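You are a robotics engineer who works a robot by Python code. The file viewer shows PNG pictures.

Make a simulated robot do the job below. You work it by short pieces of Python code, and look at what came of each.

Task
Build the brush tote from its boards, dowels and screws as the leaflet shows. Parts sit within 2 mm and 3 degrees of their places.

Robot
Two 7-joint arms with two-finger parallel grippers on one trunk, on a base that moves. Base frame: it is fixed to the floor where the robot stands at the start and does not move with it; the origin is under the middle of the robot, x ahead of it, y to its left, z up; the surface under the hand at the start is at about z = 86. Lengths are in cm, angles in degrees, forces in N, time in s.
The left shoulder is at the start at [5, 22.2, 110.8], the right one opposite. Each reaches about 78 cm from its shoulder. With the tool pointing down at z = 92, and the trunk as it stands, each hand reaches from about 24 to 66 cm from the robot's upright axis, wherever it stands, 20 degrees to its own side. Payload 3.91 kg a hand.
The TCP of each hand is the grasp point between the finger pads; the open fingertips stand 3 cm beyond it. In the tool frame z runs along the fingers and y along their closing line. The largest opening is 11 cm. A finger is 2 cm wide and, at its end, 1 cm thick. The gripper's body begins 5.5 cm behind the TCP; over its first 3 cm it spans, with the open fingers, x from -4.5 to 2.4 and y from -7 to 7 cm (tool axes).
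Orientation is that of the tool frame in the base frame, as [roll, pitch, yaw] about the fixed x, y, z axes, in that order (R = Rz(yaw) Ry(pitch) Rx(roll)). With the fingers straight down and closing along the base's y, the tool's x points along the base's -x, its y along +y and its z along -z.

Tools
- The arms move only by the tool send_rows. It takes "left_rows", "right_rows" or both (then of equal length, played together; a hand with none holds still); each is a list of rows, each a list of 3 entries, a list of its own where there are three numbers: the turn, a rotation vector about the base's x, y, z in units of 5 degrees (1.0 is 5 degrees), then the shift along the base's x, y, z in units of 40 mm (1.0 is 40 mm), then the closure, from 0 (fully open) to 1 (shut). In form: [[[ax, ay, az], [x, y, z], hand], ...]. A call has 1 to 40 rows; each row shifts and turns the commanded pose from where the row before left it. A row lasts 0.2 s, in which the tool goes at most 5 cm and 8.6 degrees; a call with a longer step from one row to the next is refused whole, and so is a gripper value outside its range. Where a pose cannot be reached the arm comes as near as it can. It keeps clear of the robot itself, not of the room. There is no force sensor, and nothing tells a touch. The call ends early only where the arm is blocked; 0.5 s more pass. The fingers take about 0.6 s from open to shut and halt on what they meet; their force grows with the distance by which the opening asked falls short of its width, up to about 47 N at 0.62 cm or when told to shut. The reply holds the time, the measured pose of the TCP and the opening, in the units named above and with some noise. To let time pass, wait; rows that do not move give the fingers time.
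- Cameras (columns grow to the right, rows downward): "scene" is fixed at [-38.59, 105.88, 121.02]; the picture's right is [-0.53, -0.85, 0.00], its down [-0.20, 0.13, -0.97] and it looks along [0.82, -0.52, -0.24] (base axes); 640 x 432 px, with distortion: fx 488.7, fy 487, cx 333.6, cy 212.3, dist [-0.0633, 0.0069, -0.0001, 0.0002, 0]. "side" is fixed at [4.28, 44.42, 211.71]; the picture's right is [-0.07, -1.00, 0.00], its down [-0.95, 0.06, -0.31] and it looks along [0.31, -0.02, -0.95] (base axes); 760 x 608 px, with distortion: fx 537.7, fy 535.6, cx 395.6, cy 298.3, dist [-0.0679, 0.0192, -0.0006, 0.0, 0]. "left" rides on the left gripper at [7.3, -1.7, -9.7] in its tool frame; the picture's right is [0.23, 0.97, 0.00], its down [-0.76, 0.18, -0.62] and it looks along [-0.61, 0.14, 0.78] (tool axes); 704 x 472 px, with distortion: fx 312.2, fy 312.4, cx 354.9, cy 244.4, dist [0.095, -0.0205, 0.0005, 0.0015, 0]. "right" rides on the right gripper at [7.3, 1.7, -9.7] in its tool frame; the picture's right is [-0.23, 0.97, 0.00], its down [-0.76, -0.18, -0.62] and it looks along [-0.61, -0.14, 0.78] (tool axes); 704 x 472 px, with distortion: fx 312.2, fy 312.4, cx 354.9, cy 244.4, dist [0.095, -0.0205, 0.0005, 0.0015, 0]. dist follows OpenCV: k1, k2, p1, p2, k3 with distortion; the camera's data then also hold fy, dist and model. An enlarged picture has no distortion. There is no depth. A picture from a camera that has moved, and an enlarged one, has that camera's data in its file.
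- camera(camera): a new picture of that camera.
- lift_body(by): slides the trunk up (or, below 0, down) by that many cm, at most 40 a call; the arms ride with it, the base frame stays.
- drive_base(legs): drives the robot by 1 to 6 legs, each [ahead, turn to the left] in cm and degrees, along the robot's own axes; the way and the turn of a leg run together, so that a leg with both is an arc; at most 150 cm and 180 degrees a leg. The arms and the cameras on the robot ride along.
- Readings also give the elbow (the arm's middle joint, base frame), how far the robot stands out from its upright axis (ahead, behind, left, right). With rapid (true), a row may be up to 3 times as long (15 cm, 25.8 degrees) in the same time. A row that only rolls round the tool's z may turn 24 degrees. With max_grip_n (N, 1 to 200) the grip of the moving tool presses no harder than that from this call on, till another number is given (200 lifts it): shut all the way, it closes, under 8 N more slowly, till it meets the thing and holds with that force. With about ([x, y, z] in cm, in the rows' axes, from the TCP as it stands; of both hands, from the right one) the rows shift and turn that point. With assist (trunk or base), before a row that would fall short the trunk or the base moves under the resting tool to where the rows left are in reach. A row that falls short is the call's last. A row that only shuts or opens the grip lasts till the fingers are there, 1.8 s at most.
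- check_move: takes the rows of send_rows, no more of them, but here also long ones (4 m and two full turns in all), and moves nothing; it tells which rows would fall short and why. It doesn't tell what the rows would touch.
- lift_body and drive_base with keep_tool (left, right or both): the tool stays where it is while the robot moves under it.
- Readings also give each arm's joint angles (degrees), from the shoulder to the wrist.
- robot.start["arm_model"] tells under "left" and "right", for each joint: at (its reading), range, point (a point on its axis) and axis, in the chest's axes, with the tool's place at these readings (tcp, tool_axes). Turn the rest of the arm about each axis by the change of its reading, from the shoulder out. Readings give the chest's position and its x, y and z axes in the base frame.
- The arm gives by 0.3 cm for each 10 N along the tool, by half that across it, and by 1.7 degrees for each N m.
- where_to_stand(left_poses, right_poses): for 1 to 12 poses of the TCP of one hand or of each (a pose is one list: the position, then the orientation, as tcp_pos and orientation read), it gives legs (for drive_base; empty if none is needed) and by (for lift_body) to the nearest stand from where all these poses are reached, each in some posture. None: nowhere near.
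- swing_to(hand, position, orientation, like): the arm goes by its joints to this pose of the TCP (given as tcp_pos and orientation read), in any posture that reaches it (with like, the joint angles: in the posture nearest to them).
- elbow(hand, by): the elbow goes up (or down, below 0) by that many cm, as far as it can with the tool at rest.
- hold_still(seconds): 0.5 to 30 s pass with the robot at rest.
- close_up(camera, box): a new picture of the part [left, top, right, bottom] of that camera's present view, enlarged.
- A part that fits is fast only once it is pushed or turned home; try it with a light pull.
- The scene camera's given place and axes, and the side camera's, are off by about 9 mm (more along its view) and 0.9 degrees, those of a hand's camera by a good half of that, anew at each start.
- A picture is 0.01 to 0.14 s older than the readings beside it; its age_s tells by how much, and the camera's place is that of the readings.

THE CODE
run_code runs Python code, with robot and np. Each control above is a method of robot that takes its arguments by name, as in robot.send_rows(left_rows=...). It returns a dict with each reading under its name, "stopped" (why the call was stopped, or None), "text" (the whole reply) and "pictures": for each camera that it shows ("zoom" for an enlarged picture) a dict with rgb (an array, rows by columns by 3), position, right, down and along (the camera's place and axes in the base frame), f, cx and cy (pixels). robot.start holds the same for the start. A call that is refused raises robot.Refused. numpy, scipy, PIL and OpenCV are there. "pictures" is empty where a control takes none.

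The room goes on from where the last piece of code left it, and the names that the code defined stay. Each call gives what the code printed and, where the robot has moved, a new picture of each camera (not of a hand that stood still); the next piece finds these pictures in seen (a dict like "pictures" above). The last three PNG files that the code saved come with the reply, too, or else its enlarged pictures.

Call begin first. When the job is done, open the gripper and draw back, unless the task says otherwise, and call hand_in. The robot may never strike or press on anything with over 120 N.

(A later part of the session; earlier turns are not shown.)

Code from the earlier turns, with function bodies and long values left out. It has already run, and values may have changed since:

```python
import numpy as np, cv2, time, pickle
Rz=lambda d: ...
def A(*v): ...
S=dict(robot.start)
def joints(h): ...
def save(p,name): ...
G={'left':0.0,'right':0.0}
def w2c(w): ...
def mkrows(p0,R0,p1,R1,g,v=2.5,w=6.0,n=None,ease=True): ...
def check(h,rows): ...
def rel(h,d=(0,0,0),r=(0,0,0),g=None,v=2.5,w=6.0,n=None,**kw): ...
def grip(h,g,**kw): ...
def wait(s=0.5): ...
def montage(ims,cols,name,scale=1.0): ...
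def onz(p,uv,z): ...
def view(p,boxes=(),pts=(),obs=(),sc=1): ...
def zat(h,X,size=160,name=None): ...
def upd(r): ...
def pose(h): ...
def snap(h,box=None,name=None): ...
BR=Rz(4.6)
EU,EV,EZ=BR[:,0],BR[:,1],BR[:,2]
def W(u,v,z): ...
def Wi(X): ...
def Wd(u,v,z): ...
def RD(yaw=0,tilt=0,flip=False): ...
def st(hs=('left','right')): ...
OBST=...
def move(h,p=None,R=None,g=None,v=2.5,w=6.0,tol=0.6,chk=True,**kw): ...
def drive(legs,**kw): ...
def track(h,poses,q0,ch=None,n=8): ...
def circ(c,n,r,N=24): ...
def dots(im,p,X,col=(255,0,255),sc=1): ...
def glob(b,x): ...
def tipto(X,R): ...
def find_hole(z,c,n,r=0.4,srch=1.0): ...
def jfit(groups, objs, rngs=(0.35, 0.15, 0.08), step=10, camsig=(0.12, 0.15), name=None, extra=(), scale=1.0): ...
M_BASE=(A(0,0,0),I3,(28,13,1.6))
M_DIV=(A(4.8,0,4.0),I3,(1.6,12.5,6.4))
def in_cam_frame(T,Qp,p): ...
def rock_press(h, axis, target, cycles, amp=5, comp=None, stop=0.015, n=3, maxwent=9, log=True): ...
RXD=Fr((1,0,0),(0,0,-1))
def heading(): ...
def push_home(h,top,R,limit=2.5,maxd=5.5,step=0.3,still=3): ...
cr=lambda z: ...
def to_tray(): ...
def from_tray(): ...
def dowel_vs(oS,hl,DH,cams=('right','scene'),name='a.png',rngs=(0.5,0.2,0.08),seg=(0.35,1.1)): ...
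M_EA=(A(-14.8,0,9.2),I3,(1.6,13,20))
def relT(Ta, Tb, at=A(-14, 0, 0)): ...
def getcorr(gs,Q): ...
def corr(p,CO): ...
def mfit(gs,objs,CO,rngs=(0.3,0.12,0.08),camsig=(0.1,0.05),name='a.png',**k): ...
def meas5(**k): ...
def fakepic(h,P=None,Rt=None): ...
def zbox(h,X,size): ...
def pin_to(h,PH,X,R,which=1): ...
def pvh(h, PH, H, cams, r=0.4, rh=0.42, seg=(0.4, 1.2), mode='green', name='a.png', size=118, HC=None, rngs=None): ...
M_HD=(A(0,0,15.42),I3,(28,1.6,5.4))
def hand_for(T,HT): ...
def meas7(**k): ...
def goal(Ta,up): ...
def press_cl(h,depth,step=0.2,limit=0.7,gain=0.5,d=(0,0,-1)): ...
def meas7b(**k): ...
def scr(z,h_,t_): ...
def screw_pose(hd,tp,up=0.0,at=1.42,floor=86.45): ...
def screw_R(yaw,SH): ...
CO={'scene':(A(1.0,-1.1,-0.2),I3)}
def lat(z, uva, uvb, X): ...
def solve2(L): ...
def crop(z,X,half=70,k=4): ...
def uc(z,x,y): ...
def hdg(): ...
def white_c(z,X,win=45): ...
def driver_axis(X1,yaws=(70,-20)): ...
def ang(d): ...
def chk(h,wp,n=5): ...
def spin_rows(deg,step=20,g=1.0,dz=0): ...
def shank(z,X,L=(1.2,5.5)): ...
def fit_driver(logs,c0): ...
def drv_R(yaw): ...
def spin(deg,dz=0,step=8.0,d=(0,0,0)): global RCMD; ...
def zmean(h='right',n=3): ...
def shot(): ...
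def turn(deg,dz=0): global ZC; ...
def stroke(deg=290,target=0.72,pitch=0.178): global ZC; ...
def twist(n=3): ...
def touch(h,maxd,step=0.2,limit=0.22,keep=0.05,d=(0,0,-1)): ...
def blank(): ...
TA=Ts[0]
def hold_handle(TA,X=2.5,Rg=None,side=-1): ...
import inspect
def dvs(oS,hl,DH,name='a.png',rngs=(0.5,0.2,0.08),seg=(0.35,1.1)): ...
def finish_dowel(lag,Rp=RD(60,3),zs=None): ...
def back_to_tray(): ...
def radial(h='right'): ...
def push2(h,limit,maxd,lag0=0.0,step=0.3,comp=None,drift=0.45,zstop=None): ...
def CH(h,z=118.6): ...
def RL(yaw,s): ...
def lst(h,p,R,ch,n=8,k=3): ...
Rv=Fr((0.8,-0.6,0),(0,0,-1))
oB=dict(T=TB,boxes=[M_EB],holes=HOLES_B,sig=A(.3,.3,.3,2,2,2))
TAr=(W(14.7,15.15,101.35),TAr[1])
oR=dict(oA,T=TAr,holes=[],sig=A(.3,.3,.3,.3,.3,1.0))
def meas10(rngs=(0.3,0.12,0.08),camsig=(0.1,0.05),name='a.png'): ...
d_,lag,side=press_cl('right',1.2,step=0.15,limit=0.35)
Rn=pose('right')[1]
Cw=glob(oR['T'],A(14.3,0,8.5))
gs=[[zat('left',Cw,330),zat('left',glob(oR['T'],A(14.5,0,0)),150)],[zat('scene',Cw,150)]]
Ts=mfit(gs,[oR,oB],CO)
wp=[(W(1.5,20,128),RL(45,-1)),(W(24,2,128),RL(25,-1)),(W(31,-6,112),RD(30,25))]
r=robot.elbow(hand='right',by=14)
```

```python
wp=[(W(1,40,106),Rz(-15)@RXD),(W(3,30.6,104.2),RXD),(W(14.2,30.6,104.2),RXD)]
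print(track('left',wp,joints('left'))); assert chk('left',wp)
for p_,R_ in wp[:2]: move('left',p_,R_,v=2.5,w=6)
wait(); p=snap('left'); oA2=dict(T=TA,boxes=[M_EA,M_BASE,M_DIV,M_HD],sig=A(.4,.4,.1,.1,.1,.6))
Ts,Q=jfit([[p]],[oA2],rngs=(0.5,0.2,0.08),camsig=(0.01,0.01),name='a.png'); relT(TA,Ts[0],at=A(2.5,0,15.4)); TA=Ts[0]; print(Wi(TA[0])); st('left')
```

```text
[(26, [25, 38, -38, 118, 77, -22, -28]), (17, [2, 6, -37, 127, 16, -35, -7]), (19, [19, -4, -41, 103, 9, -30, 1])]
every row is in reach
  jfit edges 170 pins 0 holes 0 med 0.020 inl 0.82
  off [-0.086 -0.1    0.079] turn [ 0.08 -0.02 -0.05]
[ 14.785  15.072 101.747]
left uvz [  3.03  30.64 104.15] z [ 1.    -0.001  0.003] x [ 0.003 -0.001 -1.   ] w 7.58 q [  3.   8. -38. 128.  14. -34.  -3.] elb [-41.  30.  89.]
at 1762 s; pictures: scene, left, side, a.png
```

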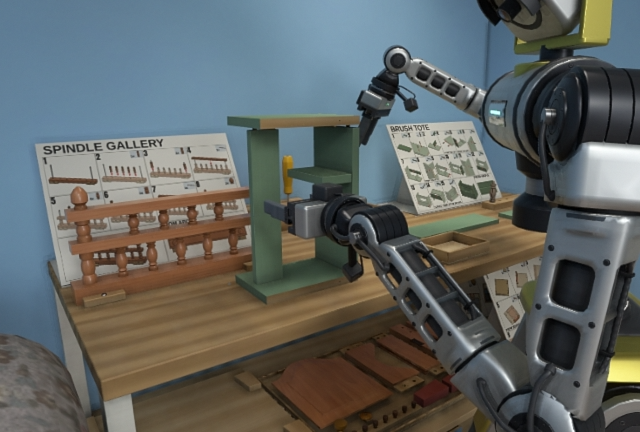

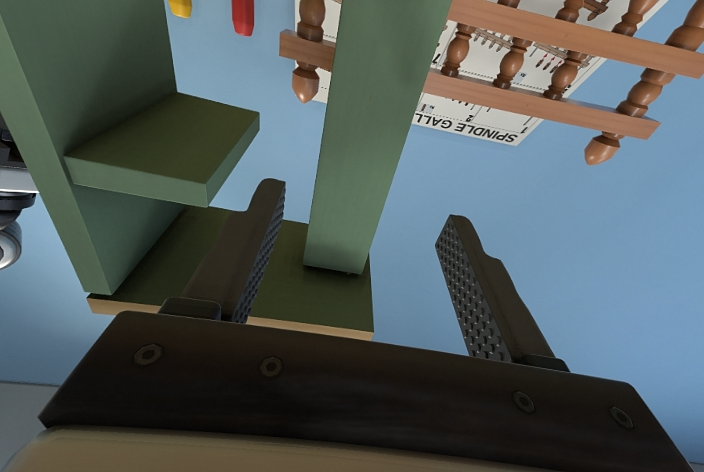

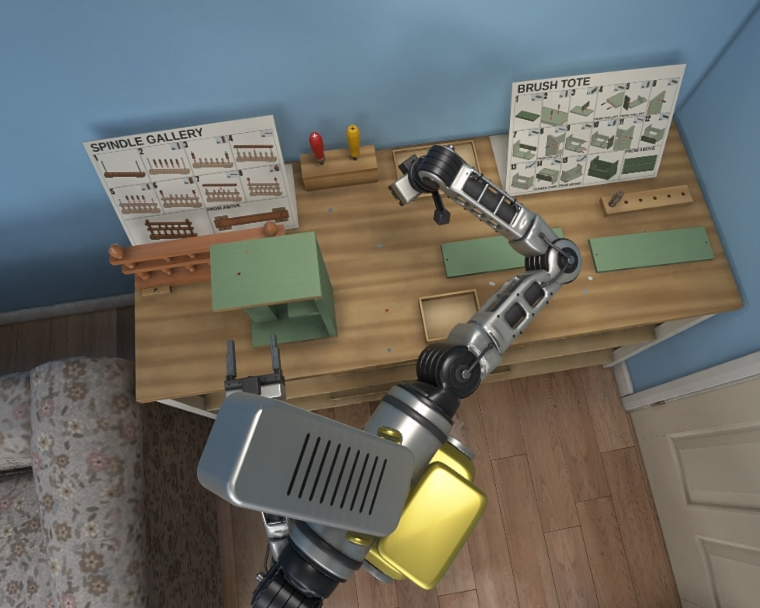

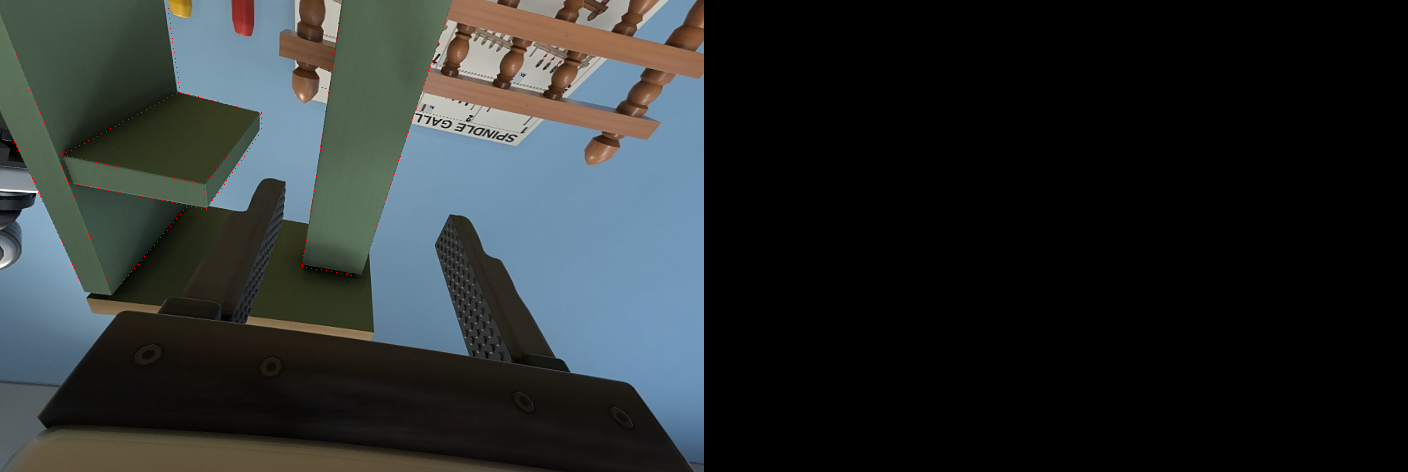

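```python
hold_handle(TA); st('left')
TAr=(TA[0]+Wd(-0.1,0.05,-0.35),TAr[1])
Rp=RD(50,4)
def ptop(Y,Z,up=0.0): return glob(TAr,A(15.6+0.6+up,Y,Z))
wp=[(W(30,6,125),RD(45,20)),(tipto(ptop(0,5.5,2.0),Rp),Rp)]
print(track('right',wp+[(tipto(ptop(Y,Z),Rp),Rp) for Y,Z in ((0,5.5),(4,1.5),(-4,1.5),(0,16))],joints('right')))
if chk('right',wp):
    for p_,R_ in wp: move('right',p_,R_,g=1.0,v=3,w=7)
    wait(); st('right')
blank()
```

```text
jfit edges 124 pins 0 holes 0 med 0.012 inl 0.90
[ 0.054  0.081 -0.235]
5.48
left uvz [ 14.22  30.49 104.61] z [ 1.     0.007 -0.005] x [-0.005  0.004 -1.   ] w 5.48 q [ 19.  -5. -41. 104.   9. -31.   1.] elb [-31.  30.  92.]
[(6, [125, 73, -85, 95, 96, -109, 23]), (6, [132, 46, -101, 99, 119, -102, 49]), (14, [131, 47, -103, 102, 118, -99, 50]), (13, [133, 55, -105, 102, 115, -102, 42]), (13, [135, 53, -101, 114, 121, -100, 57]), (16, [124, 28, -103, 80, 116, -97, 46])]
every row is in reach
right uvz [ 14.56  20.37 122.54] z [ 0.044  0.056 -0.997] x [-0.641 -0.764 -0.072] w 0.0 q [ 124.   47.  -90.  100.  114. -107.   52.] elb [ 18.  -7. 131.]
at 1773 s; pictures: scene, right, left, side, c.png
```

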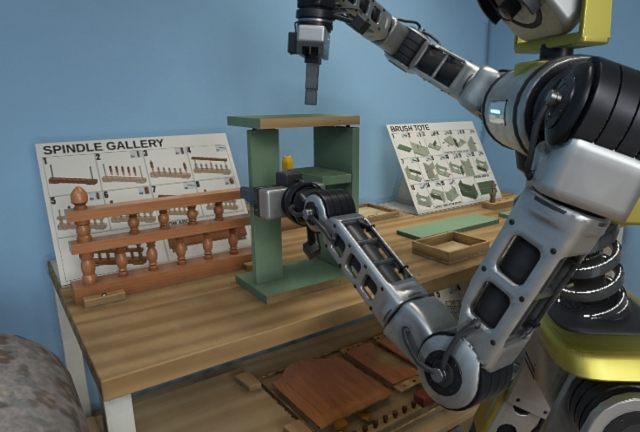

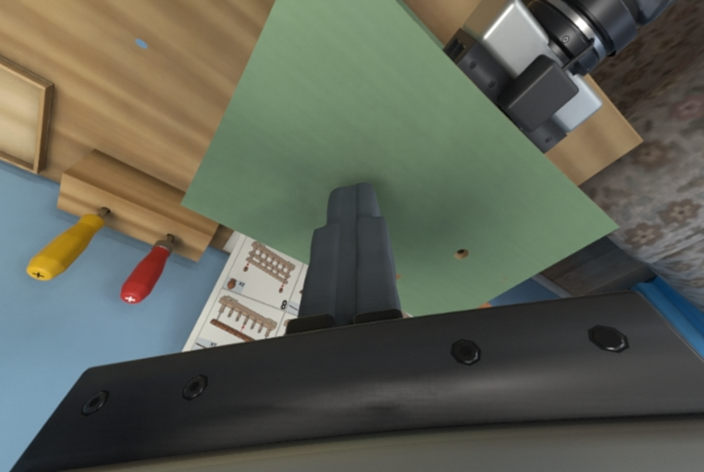

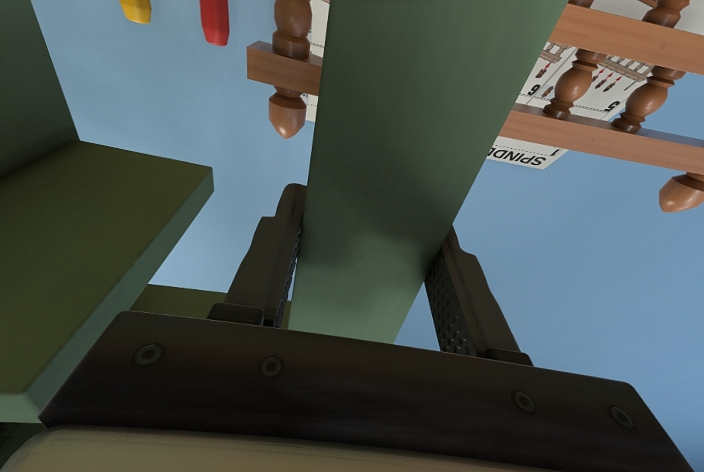

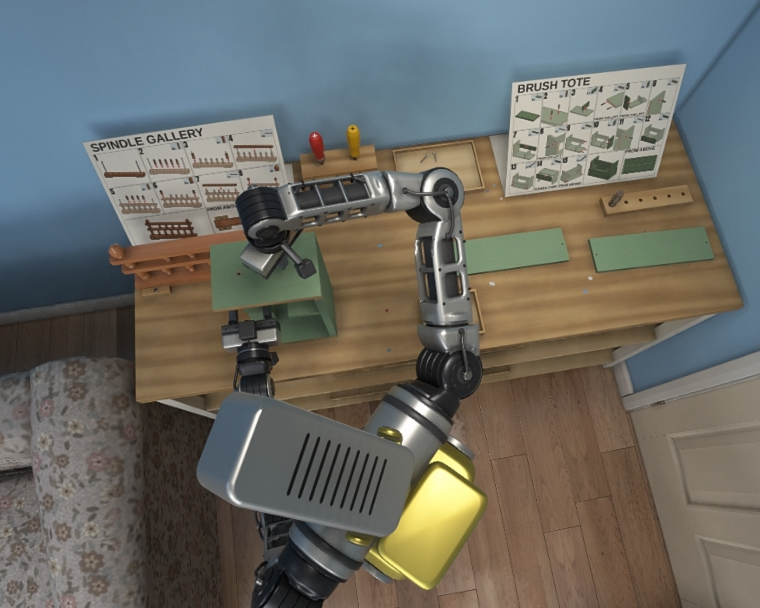

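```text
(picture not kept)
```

```python
def pressB(Y,Z,limit,comp=0.06):
    move('right',tipto(ptop(Y,Z,1.2),Rp),Rp,v=2); move('right',tipto(ptop(Y,Z,0.3),Rp),Rp,v=0.8); wait()
    tz=push2('right',limit,limit+2,comp=radial()*comp,drift=0.5); print('tip z',round(tz,2))
def gaps():
    zs=[zat('scene',glob(TAr,A(14.2,-3,1.5)),60),zat('scene',glob(TAr,A(14.2,0,15)),60)]
    montage([view(z_) for z_ in zs],2,'a.png')
pressB(0,5.5,2.2); wait(); gaps(); st('left')
```

```text
(went,lag,du,dv) [(0.25, 0.05, -0.04, -0.03), (0.25, 0.35, -0.04, -0.03), (0.28, 0.62, -0.05, -0.04), (0.38, 0.82, -0.08, 0.06), (0.43, 1.07, -0.08, 0.06), (0.45, 1.35, 0.08, -0.07), (0.59, 1.51, -0.01, 0.04), (0.63, 1.77, -0.01, 0.04), (0.78, 1.92, -0.14, -0.08), (0.83, 2.17, -0.13, -0.07), (0.68, 2.4, -0.12, -0.1)]
tip z 117.28
left uvz [ 14.2   30.49 104.62] z [ 1.     0.007 -0.004] x [-0.004  0.003 -1.   ] w 5.48 q [ 19.  -5. -41. 104.   9. -31.   1.] elb [-31.  30.  92.]
at 1783 s; pictures: scene, side, a.png
```

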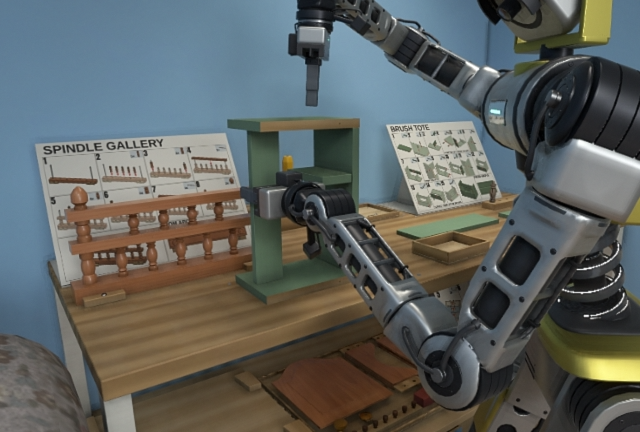

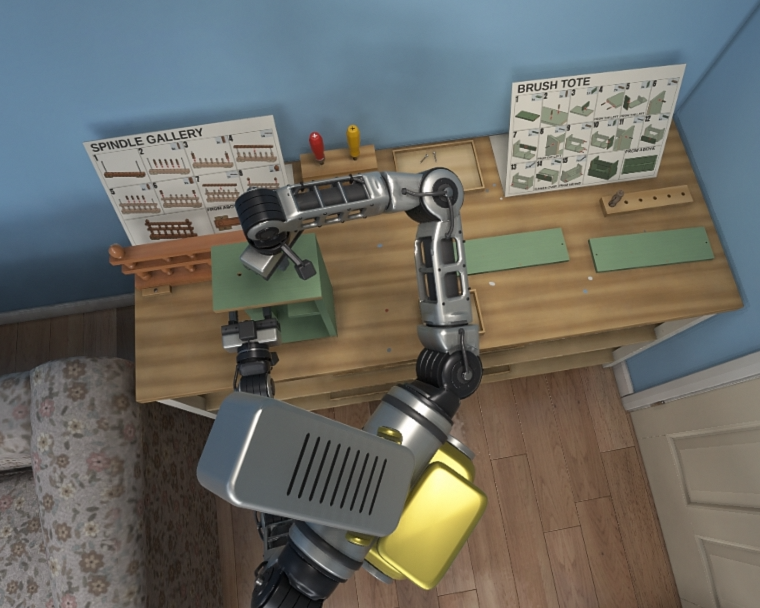

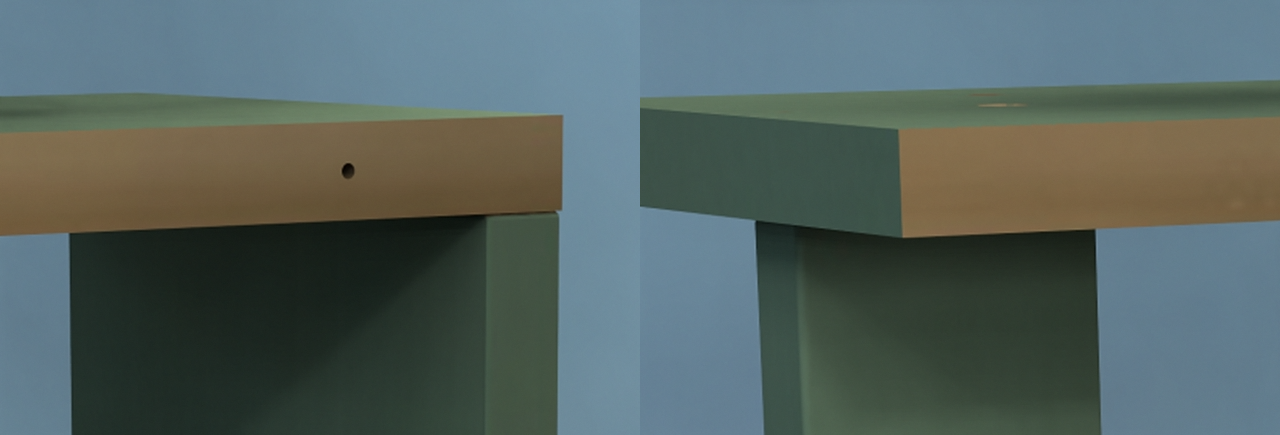

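```python
def ptop(Y,Z,up=0.0): return glob(TAr,A(15.6+0.25+up,Y,Z))
for Y,Z in ((3.5,1.5),(-3.5,1.5),(0,16.3)): pressB(Y,Z,2.0)
wait(); gaps(); st('left')
```

```text
(went,lag,du,dv) [(0.45, -0.15, 0.13, -0.07), (0.5, 0.1, 0.12, -0.06), (0.5, 0.4, 0.11, -0.05), (0.43, 0.77, 0.09, -0.05), (0.45, 1.05, 0.09, -0.05), (0.45, 1.35, 0.09, -0.05), (0.45, 1.65, 0.1, -0.05), (0.45, 1.95, 0.09, -0.04), (0.46, 2.04, 0.09, -0.04)]
tip z 117.16
(went,lag,du,dv) [(0.16, 0.14, 0.02, 0.06), (0.44, 0.16, -0.09, -0.09), (0.45, 0.45, -0.1, -0.1), (0.45, 0.75, -0.1, -0.1), (0.46, 1.04, -0.1, -0.09), (0.47, 1.33, -0.11, -0.1), (0.47, 1.63, -0.13, -0.1), (0.47, 1.93, -0.13, -0.1), (0.47, 2.05, -0.12, -0.1)]
tip z 117.12
(went,lag,du,dv) [(0.31, -0.01, 0.01, -0.03), (0.51, 0.09, -0.02, -0.09), (0.51, 0.39, -0.02, -0.09), (0.51, 0.69, -0.02, -0.09), (0.54, 0.96, -0.03, -0.09), (0.58, 1.22, 0.02, -0.01), (0.58, 1.52, 0.01, 0.0), (0.58, 1.82, 0.02, -0.01), (0.58, 2.05, 0.01, -0.01)]
tip z 117.11
left uvz [ 14.19  30.49 104.62] z [ 1.     0.006 -0.004] x [-0.004  0.003 -1.   ] w 5.48 q [ 19.  -5. -41. 104.   9. -32.   1.] elb [-31.  30.  91.]
at 1811 s; pictures: scene, right, side, a.png
```

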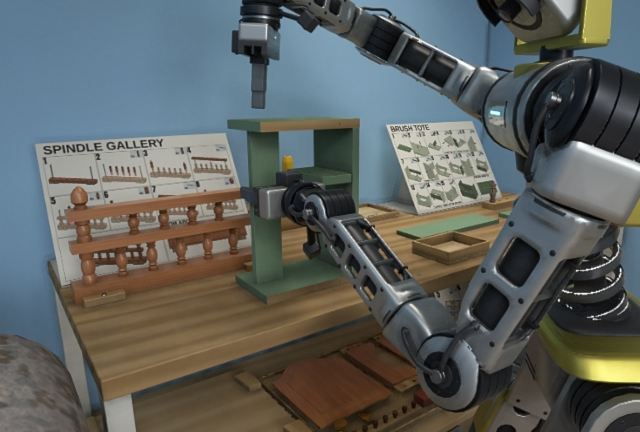

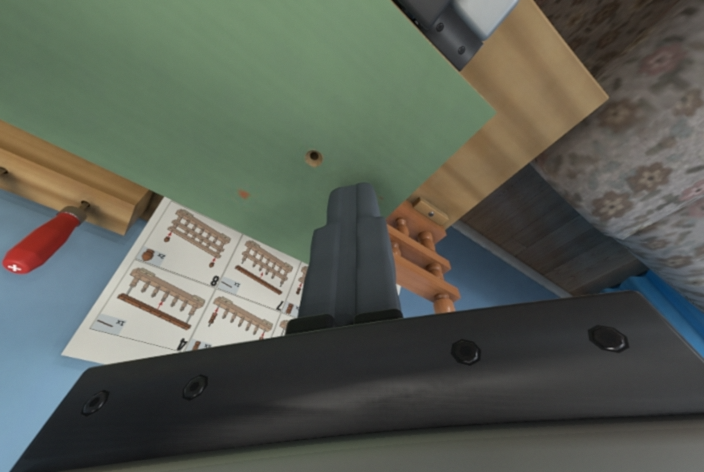

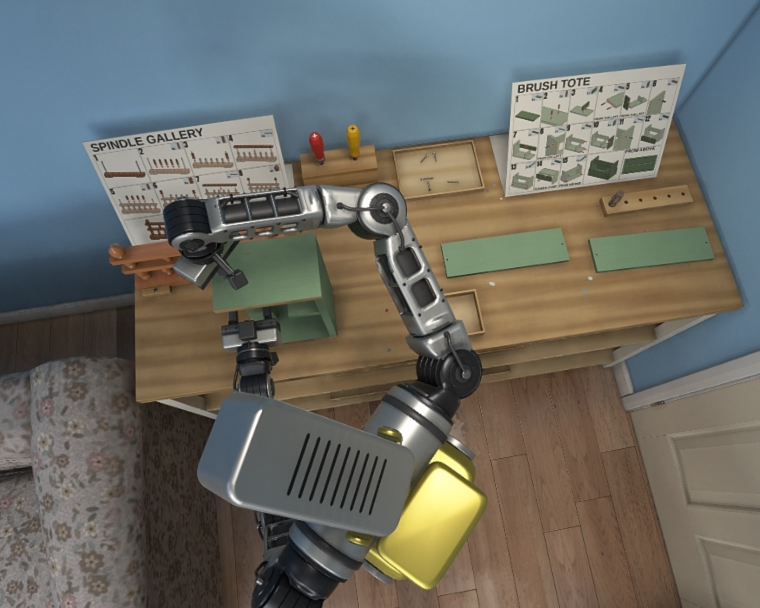

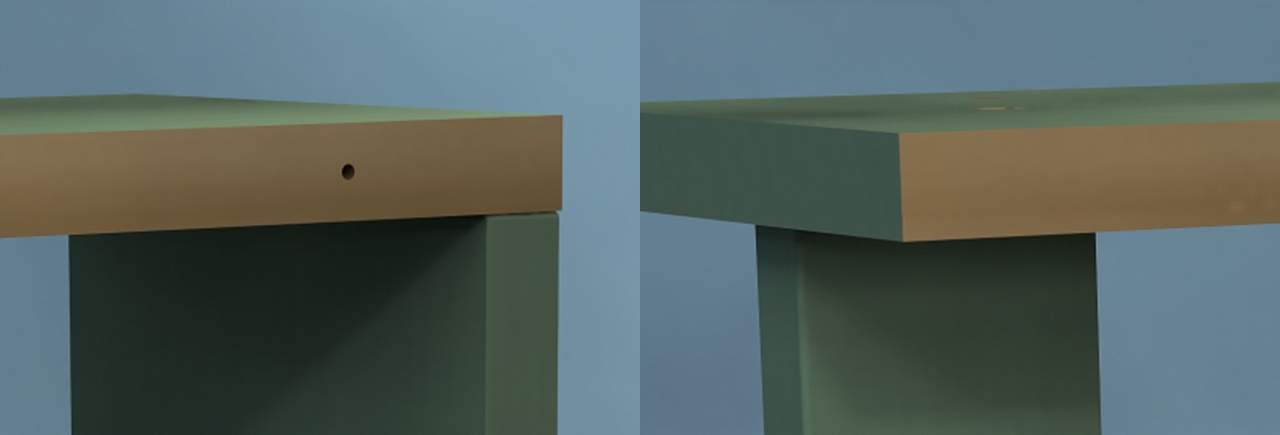

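```python
Hc=glob(TAr,A(15.6,0,14)); Hc[2]=117.12
z=zat('right',Hc,100); hf=find_hole(z,Hc,EZ,0.4,0.6); print(hf and (Wi(hf[0]),hf[1:]))
im=view(z); 
if hf: dots(im,z,circ(hf[0],EZ,hf[1],40),(255,0,255)); HS=hf[0].copy()
save(im,'a.png')
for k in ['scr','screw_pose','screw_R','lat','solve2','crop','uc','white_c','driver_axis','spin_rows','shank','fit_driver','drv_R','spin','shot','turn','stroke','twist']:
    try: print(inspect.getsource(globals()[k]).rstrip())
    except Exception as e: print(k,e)
```

```text
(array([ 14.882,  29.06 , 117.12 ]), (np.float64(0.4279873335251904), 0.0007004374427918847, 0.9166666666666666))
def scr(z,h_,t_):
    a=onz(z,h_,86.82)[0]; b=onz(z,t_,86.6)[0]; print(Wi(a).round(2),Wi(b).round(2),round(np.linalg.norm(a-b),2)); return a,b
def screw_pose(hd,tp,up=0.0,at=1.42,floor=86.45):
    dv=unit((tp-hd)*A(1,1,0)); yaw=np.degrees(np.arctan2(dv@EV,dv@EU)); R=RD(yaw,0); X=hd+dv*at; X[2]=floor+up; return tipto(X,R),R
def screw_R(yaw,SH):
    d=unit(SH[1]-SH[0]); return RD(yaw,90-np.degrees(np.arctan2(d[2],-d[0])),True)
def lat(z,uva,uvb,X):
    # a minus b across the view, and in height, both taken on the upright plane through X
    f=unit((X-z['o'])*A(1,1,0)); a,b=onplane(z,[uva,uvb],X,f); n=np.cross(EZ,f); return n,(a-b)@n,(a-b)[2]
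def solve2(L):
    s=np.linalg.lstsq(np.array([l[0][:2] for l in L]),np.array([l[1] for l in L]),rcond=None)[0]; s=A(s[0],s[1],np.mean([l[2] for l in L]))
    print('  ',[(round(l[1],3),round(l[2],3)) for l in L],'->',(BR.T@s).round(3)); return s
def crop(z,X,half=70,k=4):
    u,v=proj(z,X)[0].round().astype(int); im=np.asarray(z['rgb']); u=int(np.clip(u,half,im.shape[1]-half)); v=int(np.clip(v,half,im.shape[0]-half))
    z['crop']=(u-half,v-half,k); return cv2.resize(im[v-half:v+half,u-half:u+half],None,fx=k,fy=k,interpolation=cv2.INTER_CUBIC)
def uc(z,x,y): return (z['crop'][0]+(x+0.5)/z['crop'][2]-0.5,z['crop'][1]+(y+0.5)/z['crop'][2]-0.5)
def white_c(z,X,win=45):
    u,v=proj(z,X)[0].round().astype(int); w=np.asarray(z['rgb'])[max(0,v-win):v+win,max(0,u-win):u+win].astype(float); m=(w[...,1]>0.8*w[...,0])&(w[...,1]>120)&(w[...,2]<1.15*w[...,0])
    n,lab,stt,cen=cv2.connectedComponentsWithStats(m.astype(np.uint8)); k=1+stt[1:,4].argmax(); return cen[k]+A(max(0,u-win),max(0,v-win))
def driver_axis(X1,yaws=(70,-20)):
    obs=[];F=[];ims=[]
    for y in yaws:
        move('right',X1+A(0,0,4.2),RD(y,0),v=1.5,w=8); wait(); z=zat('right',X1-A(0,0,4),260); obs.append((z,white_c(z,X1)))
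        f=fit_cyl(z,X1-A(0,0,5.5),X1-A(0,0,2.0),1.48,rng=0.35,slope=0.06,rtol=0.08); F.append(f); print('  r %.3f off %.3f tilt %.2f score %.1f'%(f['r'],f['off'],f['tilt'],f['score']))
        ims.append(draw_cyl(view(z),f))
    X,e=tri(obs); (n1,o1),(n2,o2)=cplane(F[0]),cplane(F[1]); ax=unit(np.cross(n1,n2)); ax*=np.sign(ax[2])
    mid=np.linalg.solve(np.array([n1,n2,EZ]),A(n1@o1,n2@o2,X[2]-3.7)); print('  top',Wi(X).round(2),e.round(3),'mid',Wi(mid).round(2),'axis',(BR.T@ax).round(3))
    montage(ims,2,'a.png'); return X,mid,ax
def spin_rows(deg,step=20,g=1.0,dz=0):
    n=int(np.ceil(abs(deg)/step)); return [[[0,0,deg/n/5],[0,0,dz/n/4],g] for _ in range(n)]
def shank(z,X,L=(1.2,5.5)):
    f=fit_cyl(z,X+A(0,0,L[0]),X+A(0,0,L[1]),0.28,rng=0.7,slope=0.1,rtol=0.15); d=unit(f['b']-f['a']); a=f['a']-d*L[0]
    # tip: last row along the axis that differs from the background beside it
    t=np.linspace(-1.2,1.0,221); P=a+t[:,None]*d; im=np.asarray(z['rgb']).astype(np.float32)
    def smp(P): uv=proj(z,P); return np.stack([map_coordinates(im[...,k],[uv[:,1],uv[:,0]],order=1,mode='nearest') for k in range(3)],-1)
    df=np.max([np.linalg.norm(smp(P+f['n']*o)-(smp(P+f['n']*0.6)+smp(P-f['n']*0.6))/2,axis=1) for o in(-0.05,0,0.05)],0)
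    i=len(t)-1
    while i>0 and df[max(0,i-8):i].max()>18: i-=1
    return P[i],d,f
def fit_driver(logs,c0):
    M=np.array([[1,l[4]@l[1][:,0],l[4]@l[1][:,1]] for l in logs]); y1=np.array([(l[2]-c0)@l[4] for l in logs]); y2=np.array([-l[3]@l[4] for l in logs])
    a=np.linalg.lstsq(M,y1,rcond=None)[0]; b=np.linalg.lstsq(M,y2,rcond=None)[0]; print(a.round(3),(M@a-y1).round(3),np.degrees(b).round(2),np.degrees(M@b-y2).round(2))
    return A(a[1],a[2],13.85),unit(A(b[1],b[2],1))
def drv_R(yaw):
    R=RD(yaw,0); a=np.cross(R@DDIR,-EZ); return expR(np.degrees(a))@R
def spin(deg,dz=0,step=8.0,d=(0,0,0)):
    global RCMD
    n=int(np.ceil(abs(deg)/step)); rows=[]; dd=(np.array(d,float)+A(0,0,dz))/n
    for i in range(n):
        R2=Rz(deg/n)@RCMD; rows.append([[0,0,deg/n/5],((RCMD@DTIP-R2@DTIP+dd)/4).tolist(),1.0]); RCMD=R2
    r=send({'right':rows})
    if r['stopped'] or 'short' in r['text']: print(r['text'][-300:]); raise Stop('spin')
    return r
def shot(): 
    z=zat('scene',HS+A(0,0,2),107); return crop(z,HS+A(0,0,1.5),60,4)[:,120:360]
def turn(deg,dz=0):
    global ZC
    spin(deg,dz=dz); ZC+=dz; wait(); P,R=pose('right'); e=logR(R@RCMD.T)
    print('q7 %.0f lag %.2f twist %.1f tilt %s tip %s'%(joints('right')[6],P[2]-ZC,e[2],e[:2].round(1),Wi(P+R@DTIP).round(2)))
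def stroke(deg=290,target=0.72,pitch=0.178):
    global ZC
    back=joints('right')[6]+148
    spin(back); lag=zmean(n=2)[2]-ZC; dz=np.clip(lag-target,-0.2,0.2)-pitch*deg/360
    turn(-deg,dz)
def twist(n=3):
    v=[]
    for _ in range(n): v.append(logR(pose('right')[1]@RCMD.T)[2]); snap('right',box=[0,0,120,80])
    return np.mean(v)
at 1811 s; pictures: a.png
```

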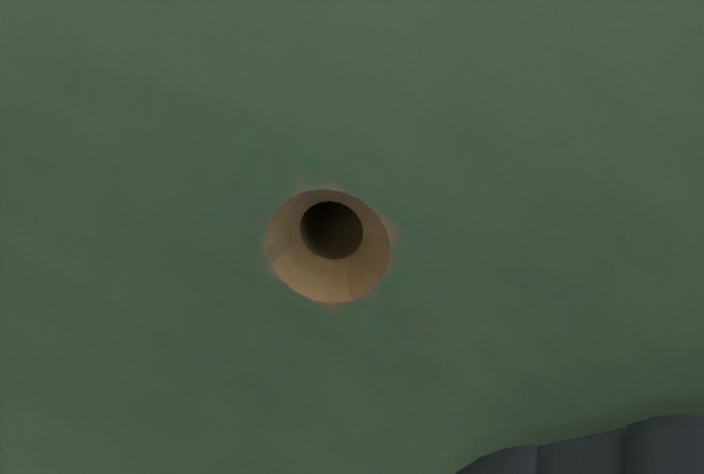

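```python
HS11=HS.copy(); OBST['asm']=(8.3,21.5,14.3,34.4,86,117.5)
wp=[(W(16,28,124),RD(50,10)),(W(30,8,124),RD(50,20)),(W(36,-6,112),RD(30,15)),(W(44,-14,98),RD(0,15))]
print(track('right',wp,joints('right'))); assert chk('right',wp)
for p_,R_ in wp: move('right',p_,R_,g=w2c(6),v=4,w=8)
wait(); z=zat('right',W(47,-15.5,86.6),260); save(view(z),'a.png'); st('right')
```

```text
[(13, [129, 34, -101, 85, 114, -97, 46]), (13, [135, 72, -100, 94, 100, -102, 19]), (12, [119, 93, -96, 95, 86, -99, 16]), (19, [95, 91, -100, 74, 84, -72, 30])]
every row is in reach
right uvz [ 43.85 -13.89  97.89] z [ 0.261 -0.004 -0.965] x [-0.965 -0.003 -0.261] w 6.01 q [  99.   91. -104.   75.   83.  -72.   30.] elb [ 13. -26. 119.]
at 1818 s; pictures: scene, right, side, a.png
```

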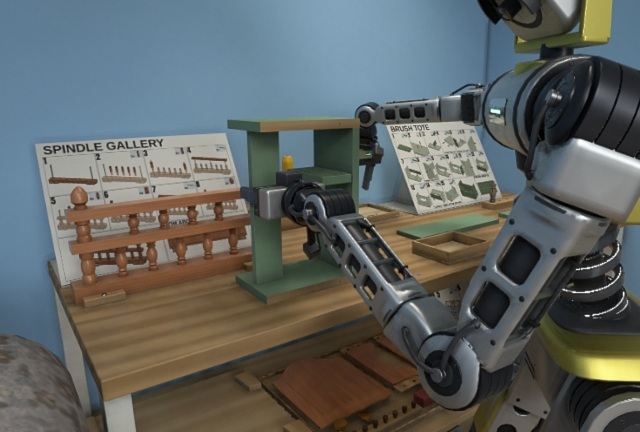

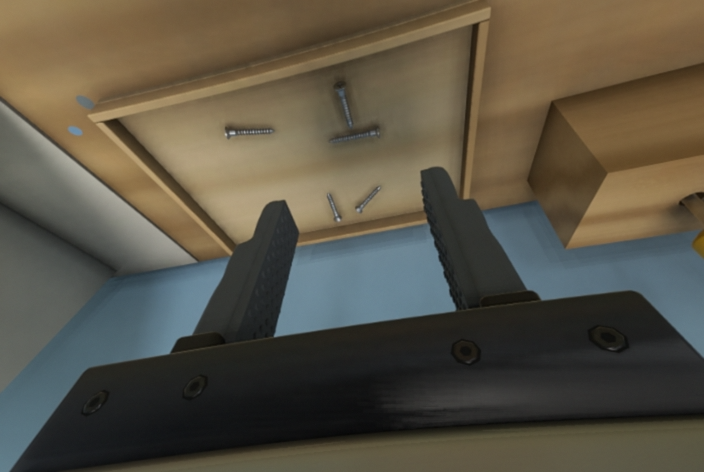

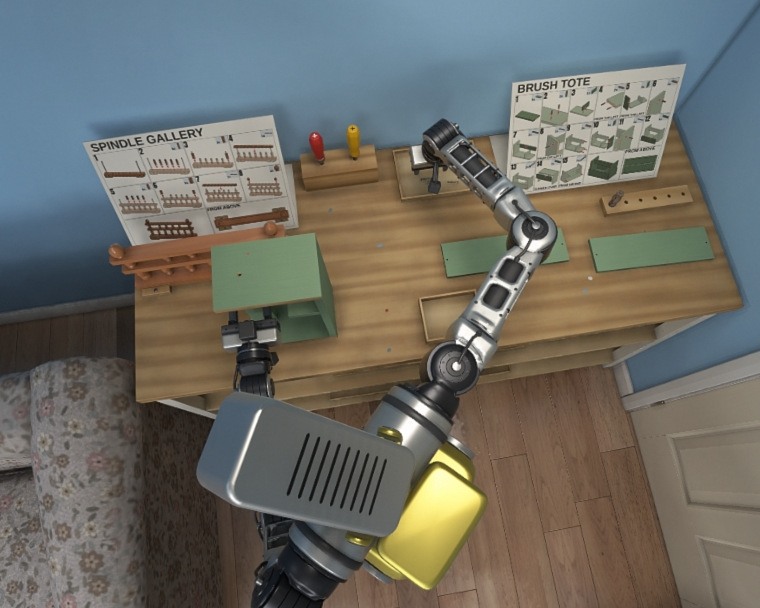

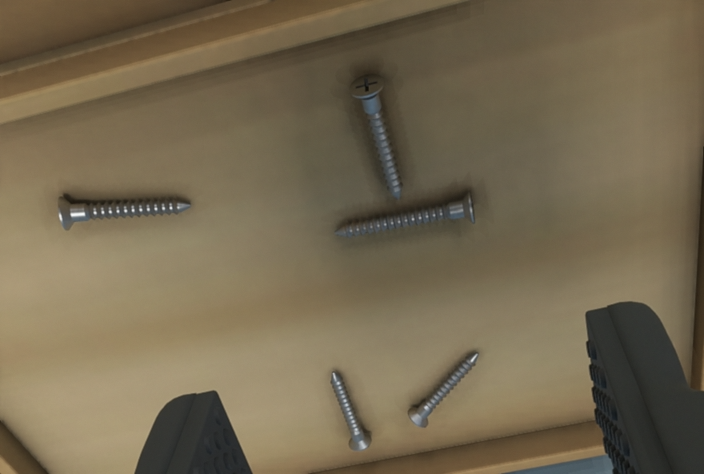

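```python
SC={}
for k,h_,t_ in ((1,(61,212),(191,206)),(3,(474,207),(335,234)),(4,(367,86),(397,200)),(5,(360,443),(334,371)),(6,(416,419),(479,352))): print(k,end=' '); SC[k]=scr(z,h_,t_)
p=snap('right'); print([Wi(x).round(1) for x in onz(p,[(100,120),(478,22),(468,212)],88.0)],[Wi(x).round(1) for x in onz(p,[(108,138),(468,52),(461,195)],86.5)])
P4,R4=screw_pose(*SC[4]); P3,R3=screw_pose(*SC[3])
print(Wi(P4),Wi(P3)); print(track('right',[(P4+A(0,0,2),R4),(P4,R4),(P3+A(0,0,4),RD(-45,0)),(P3+A(0,0,2),R3),(P3,R3)],joints('right')))
chk('right',[(P4+A(0,0,2),R4),(P4,R4),(P3+A(0,0,4),RD(-45,0)),(P3+A(0,0,2),R3),(P3,R3)],n=8)
```

```text
1 [ 44.51 -22.    86.82] [ 45.28 -19.03  86.6 ] 3.08
3 [ 46.94 -12.31  86.82] [ 46.96 -15.87  86.6 ] 3.57
4 [ 43.39 -14.08  86.82] [ 46.41 -14.12  86.6 ] 3.03
5 [ 54.68 -17.35  86.82] [ 51.55 -17.28  86.6 ] 3.14
6 [ 54.06 -15.33  86.82] [ 51.97 -12.95  86.6 ] 3.18
[array([ 41.6, -27.5,  88. ]), array([41.7, -6.9, 88. ]), array([55.6, -6.3, 88. ])] [array([ 43.4, -29.5,  86.5]), array([43.7, -6.8, 86.5]), array([55. , -6.6, 86.5])]
[ 44.809 -14.098  89.45 ] [ 46.95  -13.726  89.45 ]
[(39, [79, 76, -96, 47, 100, -76, 16]), (39, [71, 75, -89, 45, 99, -74, 15]), (33, [76, 70, -84, 35, 93, -82, 55]), (30, [72, 68, -81, 32, 93, -80, 99]), (27, [68, 66, -78, 29, 93, -78, 97])]
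every row is in reach
at 1818 s; pictures: scene, side
```

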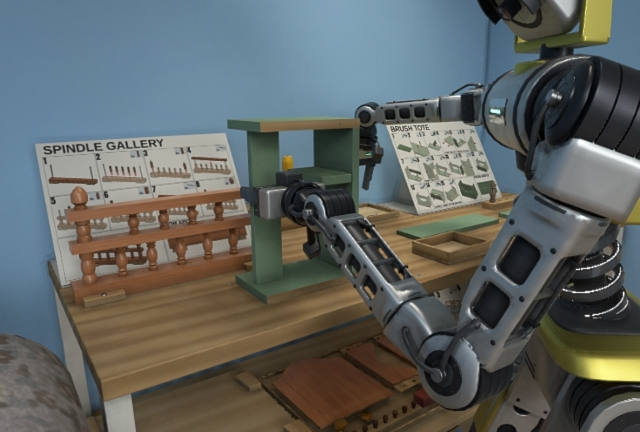

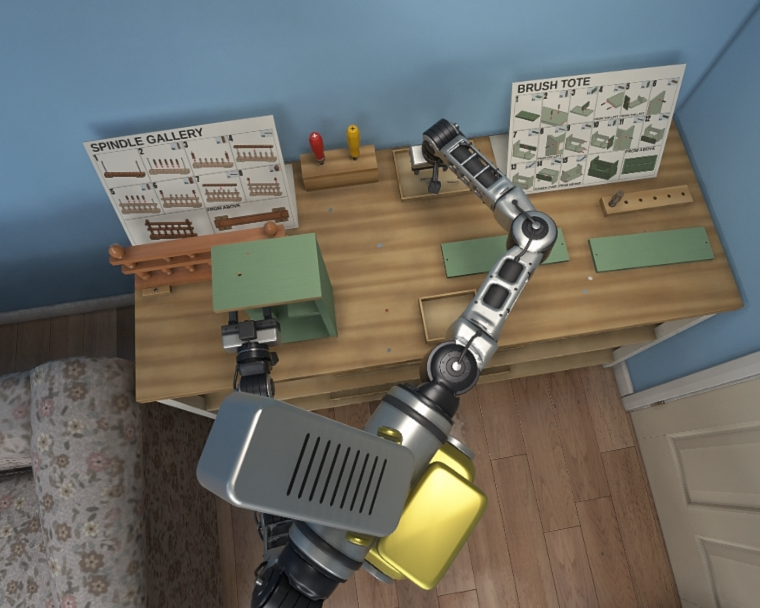

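```python
def over_screw(hd,tp,at=1.42,name='a.png',R=None):
    P,R_=screw_pose(hd,tp,at=at)
    move('right',P+A(0,0,4),R_,g=w2c(1.5),v=2.5,w=8); move('right',P+A(0,0,0.9),R_,v=1.2); wait()
    z=zat('right',(hd+tp)/2,100); im=view(z); dots(im,z,np.array([hd+(tp-hd)*t for t in np.linspace(0,1,15)]),(255,0,255))
    Pn,Rn=pose('right'); tip=Pn+3*Rn[:,2]; fl=tip.copy(); fl[2]=86.5
    dots(im,z,np.array([fl+Rn[:,0]*a+Rn[:,1]*b for a in np.linspace(-1,1,15) for b in (-0.75,0.75)]),(0,255,255)); save(im,name); print('tip - plan',(BR.T@(Pn-P)).round(2)); return z,P,R_
z,P4,R4=over_screw(*SC[4])
```

```text
tip - plan [-0.    0.05  0.84]
at 1821 s; pictures: scene, right, side, a.png
```

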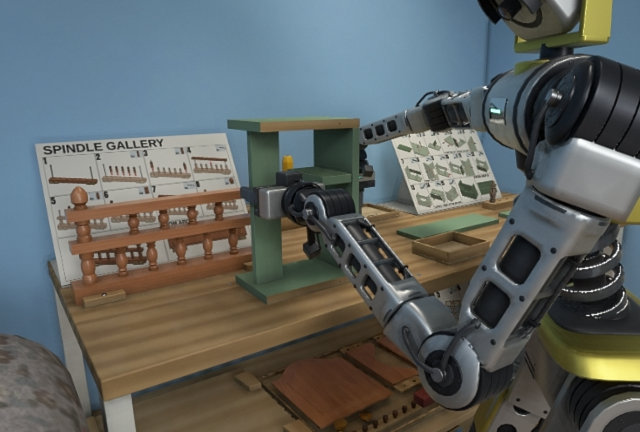

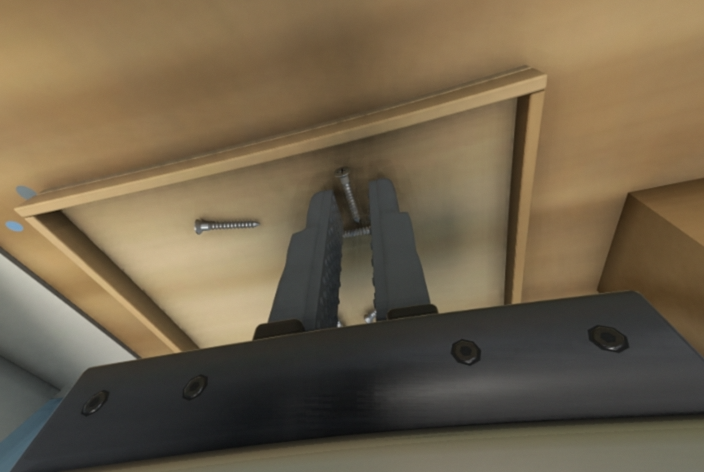

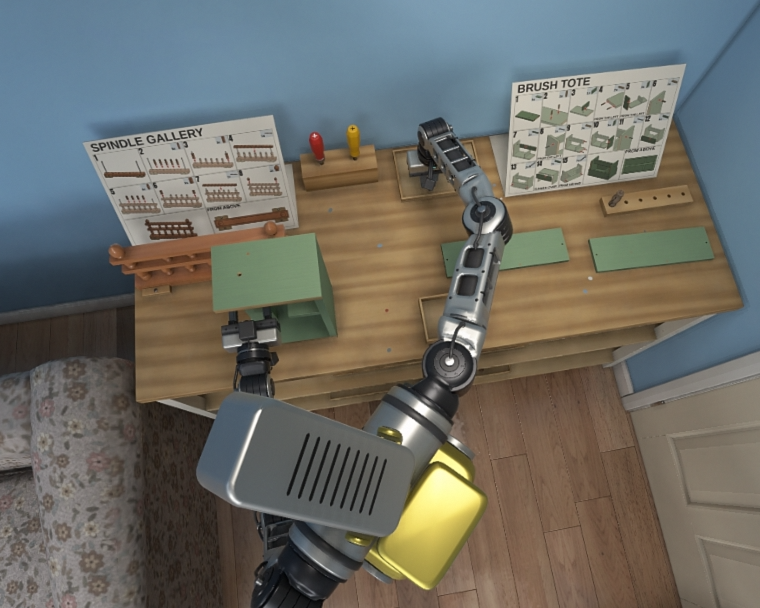

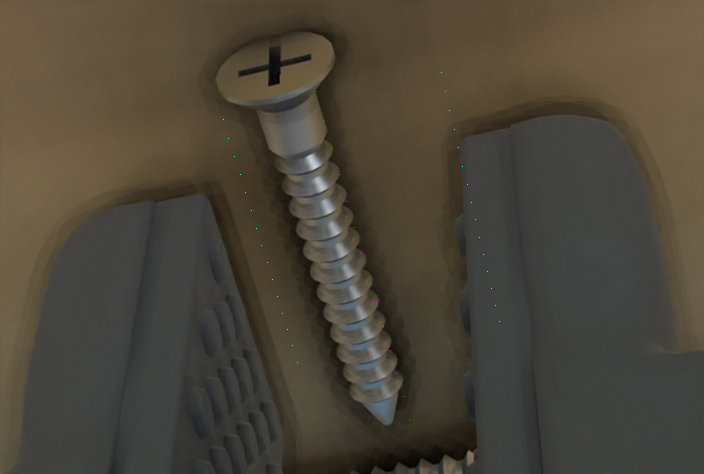

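```python
def grab_screw(hd,tp,at=1.42):
    P,R_=screw_pose(hd,tp,at=at)
    move('right',P+A(0,0,0.6),R_,v=0.8); wait()
    ok=touch('right',1.6,step=0.15,limit=0.2,keep=-0.02); zf=pose('right')[0][2]-3
    w=grip('right',1.0,max_grip_n=200); wait(); print('floor',round(zf,2),'width',S['right_grip_width']); return zf
SC[4]=scr(z,(276,68),(388,425))
zf=grab_screw(*SC[4]); rel('right',(0,0,1.2),v=0.8); wait()
z=zat('right',pose('right')[0]+3*pose('right')[1][:,2],100); ims=[view(z)]
if 0.15<S['right_grip_width']<0.4:
    rel('right',Wd(0.3,4.0,0),v=1.5); rel('right',(0,0,-1.1),v=0.6); wait(); grip('right',w2c(0.7)); grip('right',w2c(1.5)); rel('right',(0,0,1.5),v=1); wait()
    z=zat('right',SC[4][0]+Wd(1.8,4,0),130); ims.append(view(z))
montage(ims,2,'a.png')
```

```text
[ 43.38 -14.28  86.82] [ 46.43 -14.29  86.6 ] 3.06
touch: sent 0.90 lag 0.30
floor 86.53 width 0.26
at 1833 s; pictures: scene, right, side, a.png
```

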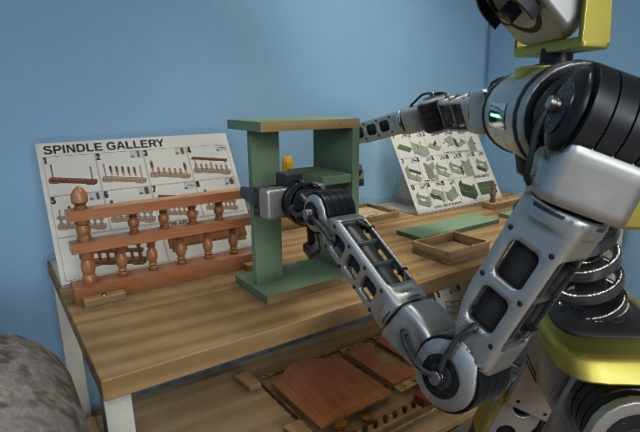

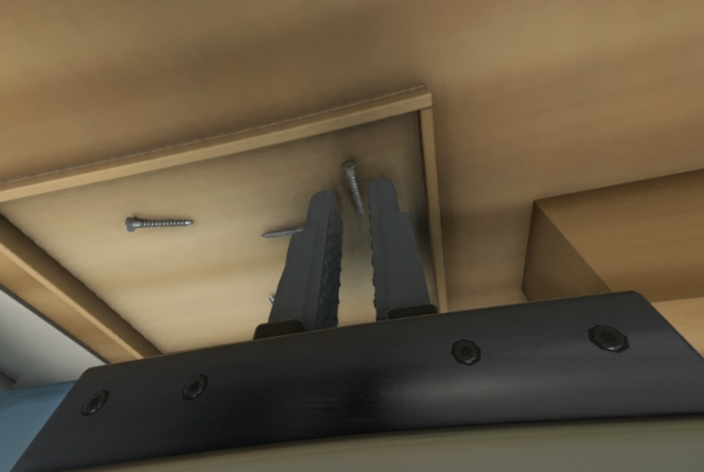

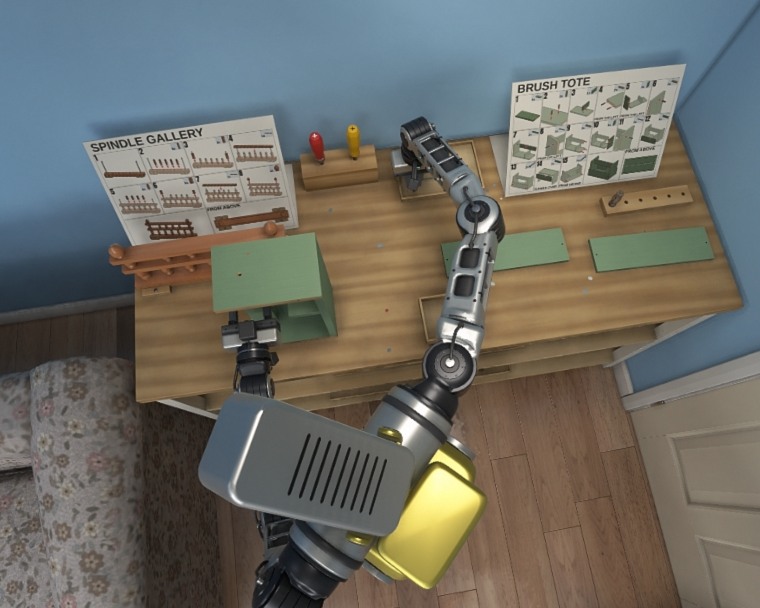

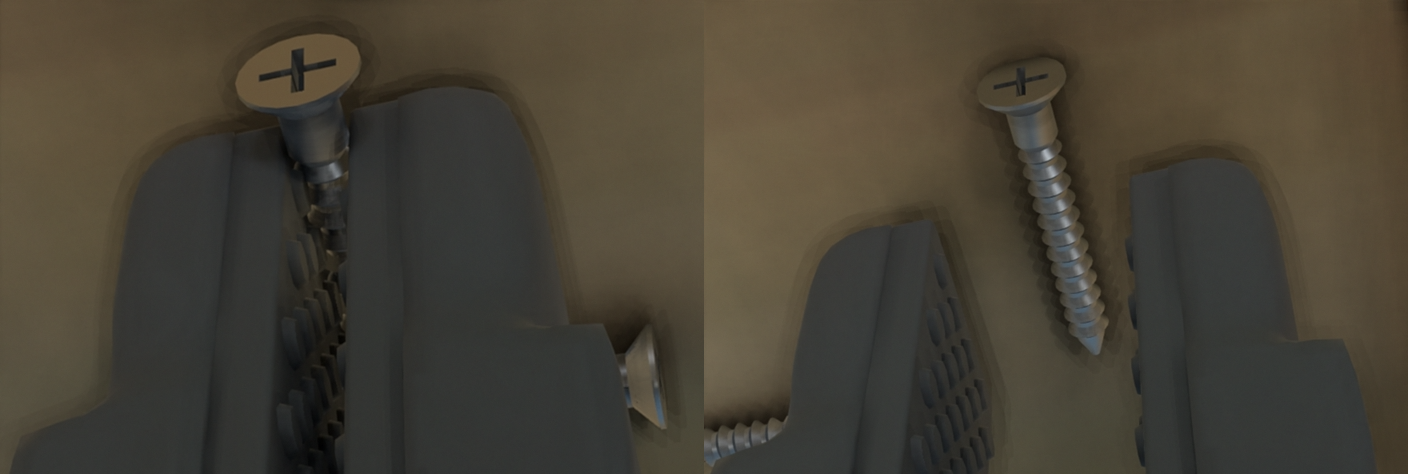

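```python
SC[4]=scr(z,(1021-704,81),(1096-704,355))
rel('right',(0,0,3),v=2); move('right',P3+A(0,0,5),RD(-45,0),v=2,w=8)
z,P3,R3=over_screw(*SC[3]); st('right')
```

```text
[ 43.67 -10.24  86.82] [ 46.73 -10.25  86.6 ] 3.07
tip - plan [-0.1   0.04  1.05]
right uvz [ 46.86 -13.68  90.5 ] z [ 0.001  0.002 -1.   ] x [-0.002  1.     0.002] w 1.51 q [  81.   67. -104.   32.  108.  -76.   98.] elb [ 19. -16. 116.]
at 1840 s; pictures: scene, right, side, a.png
```

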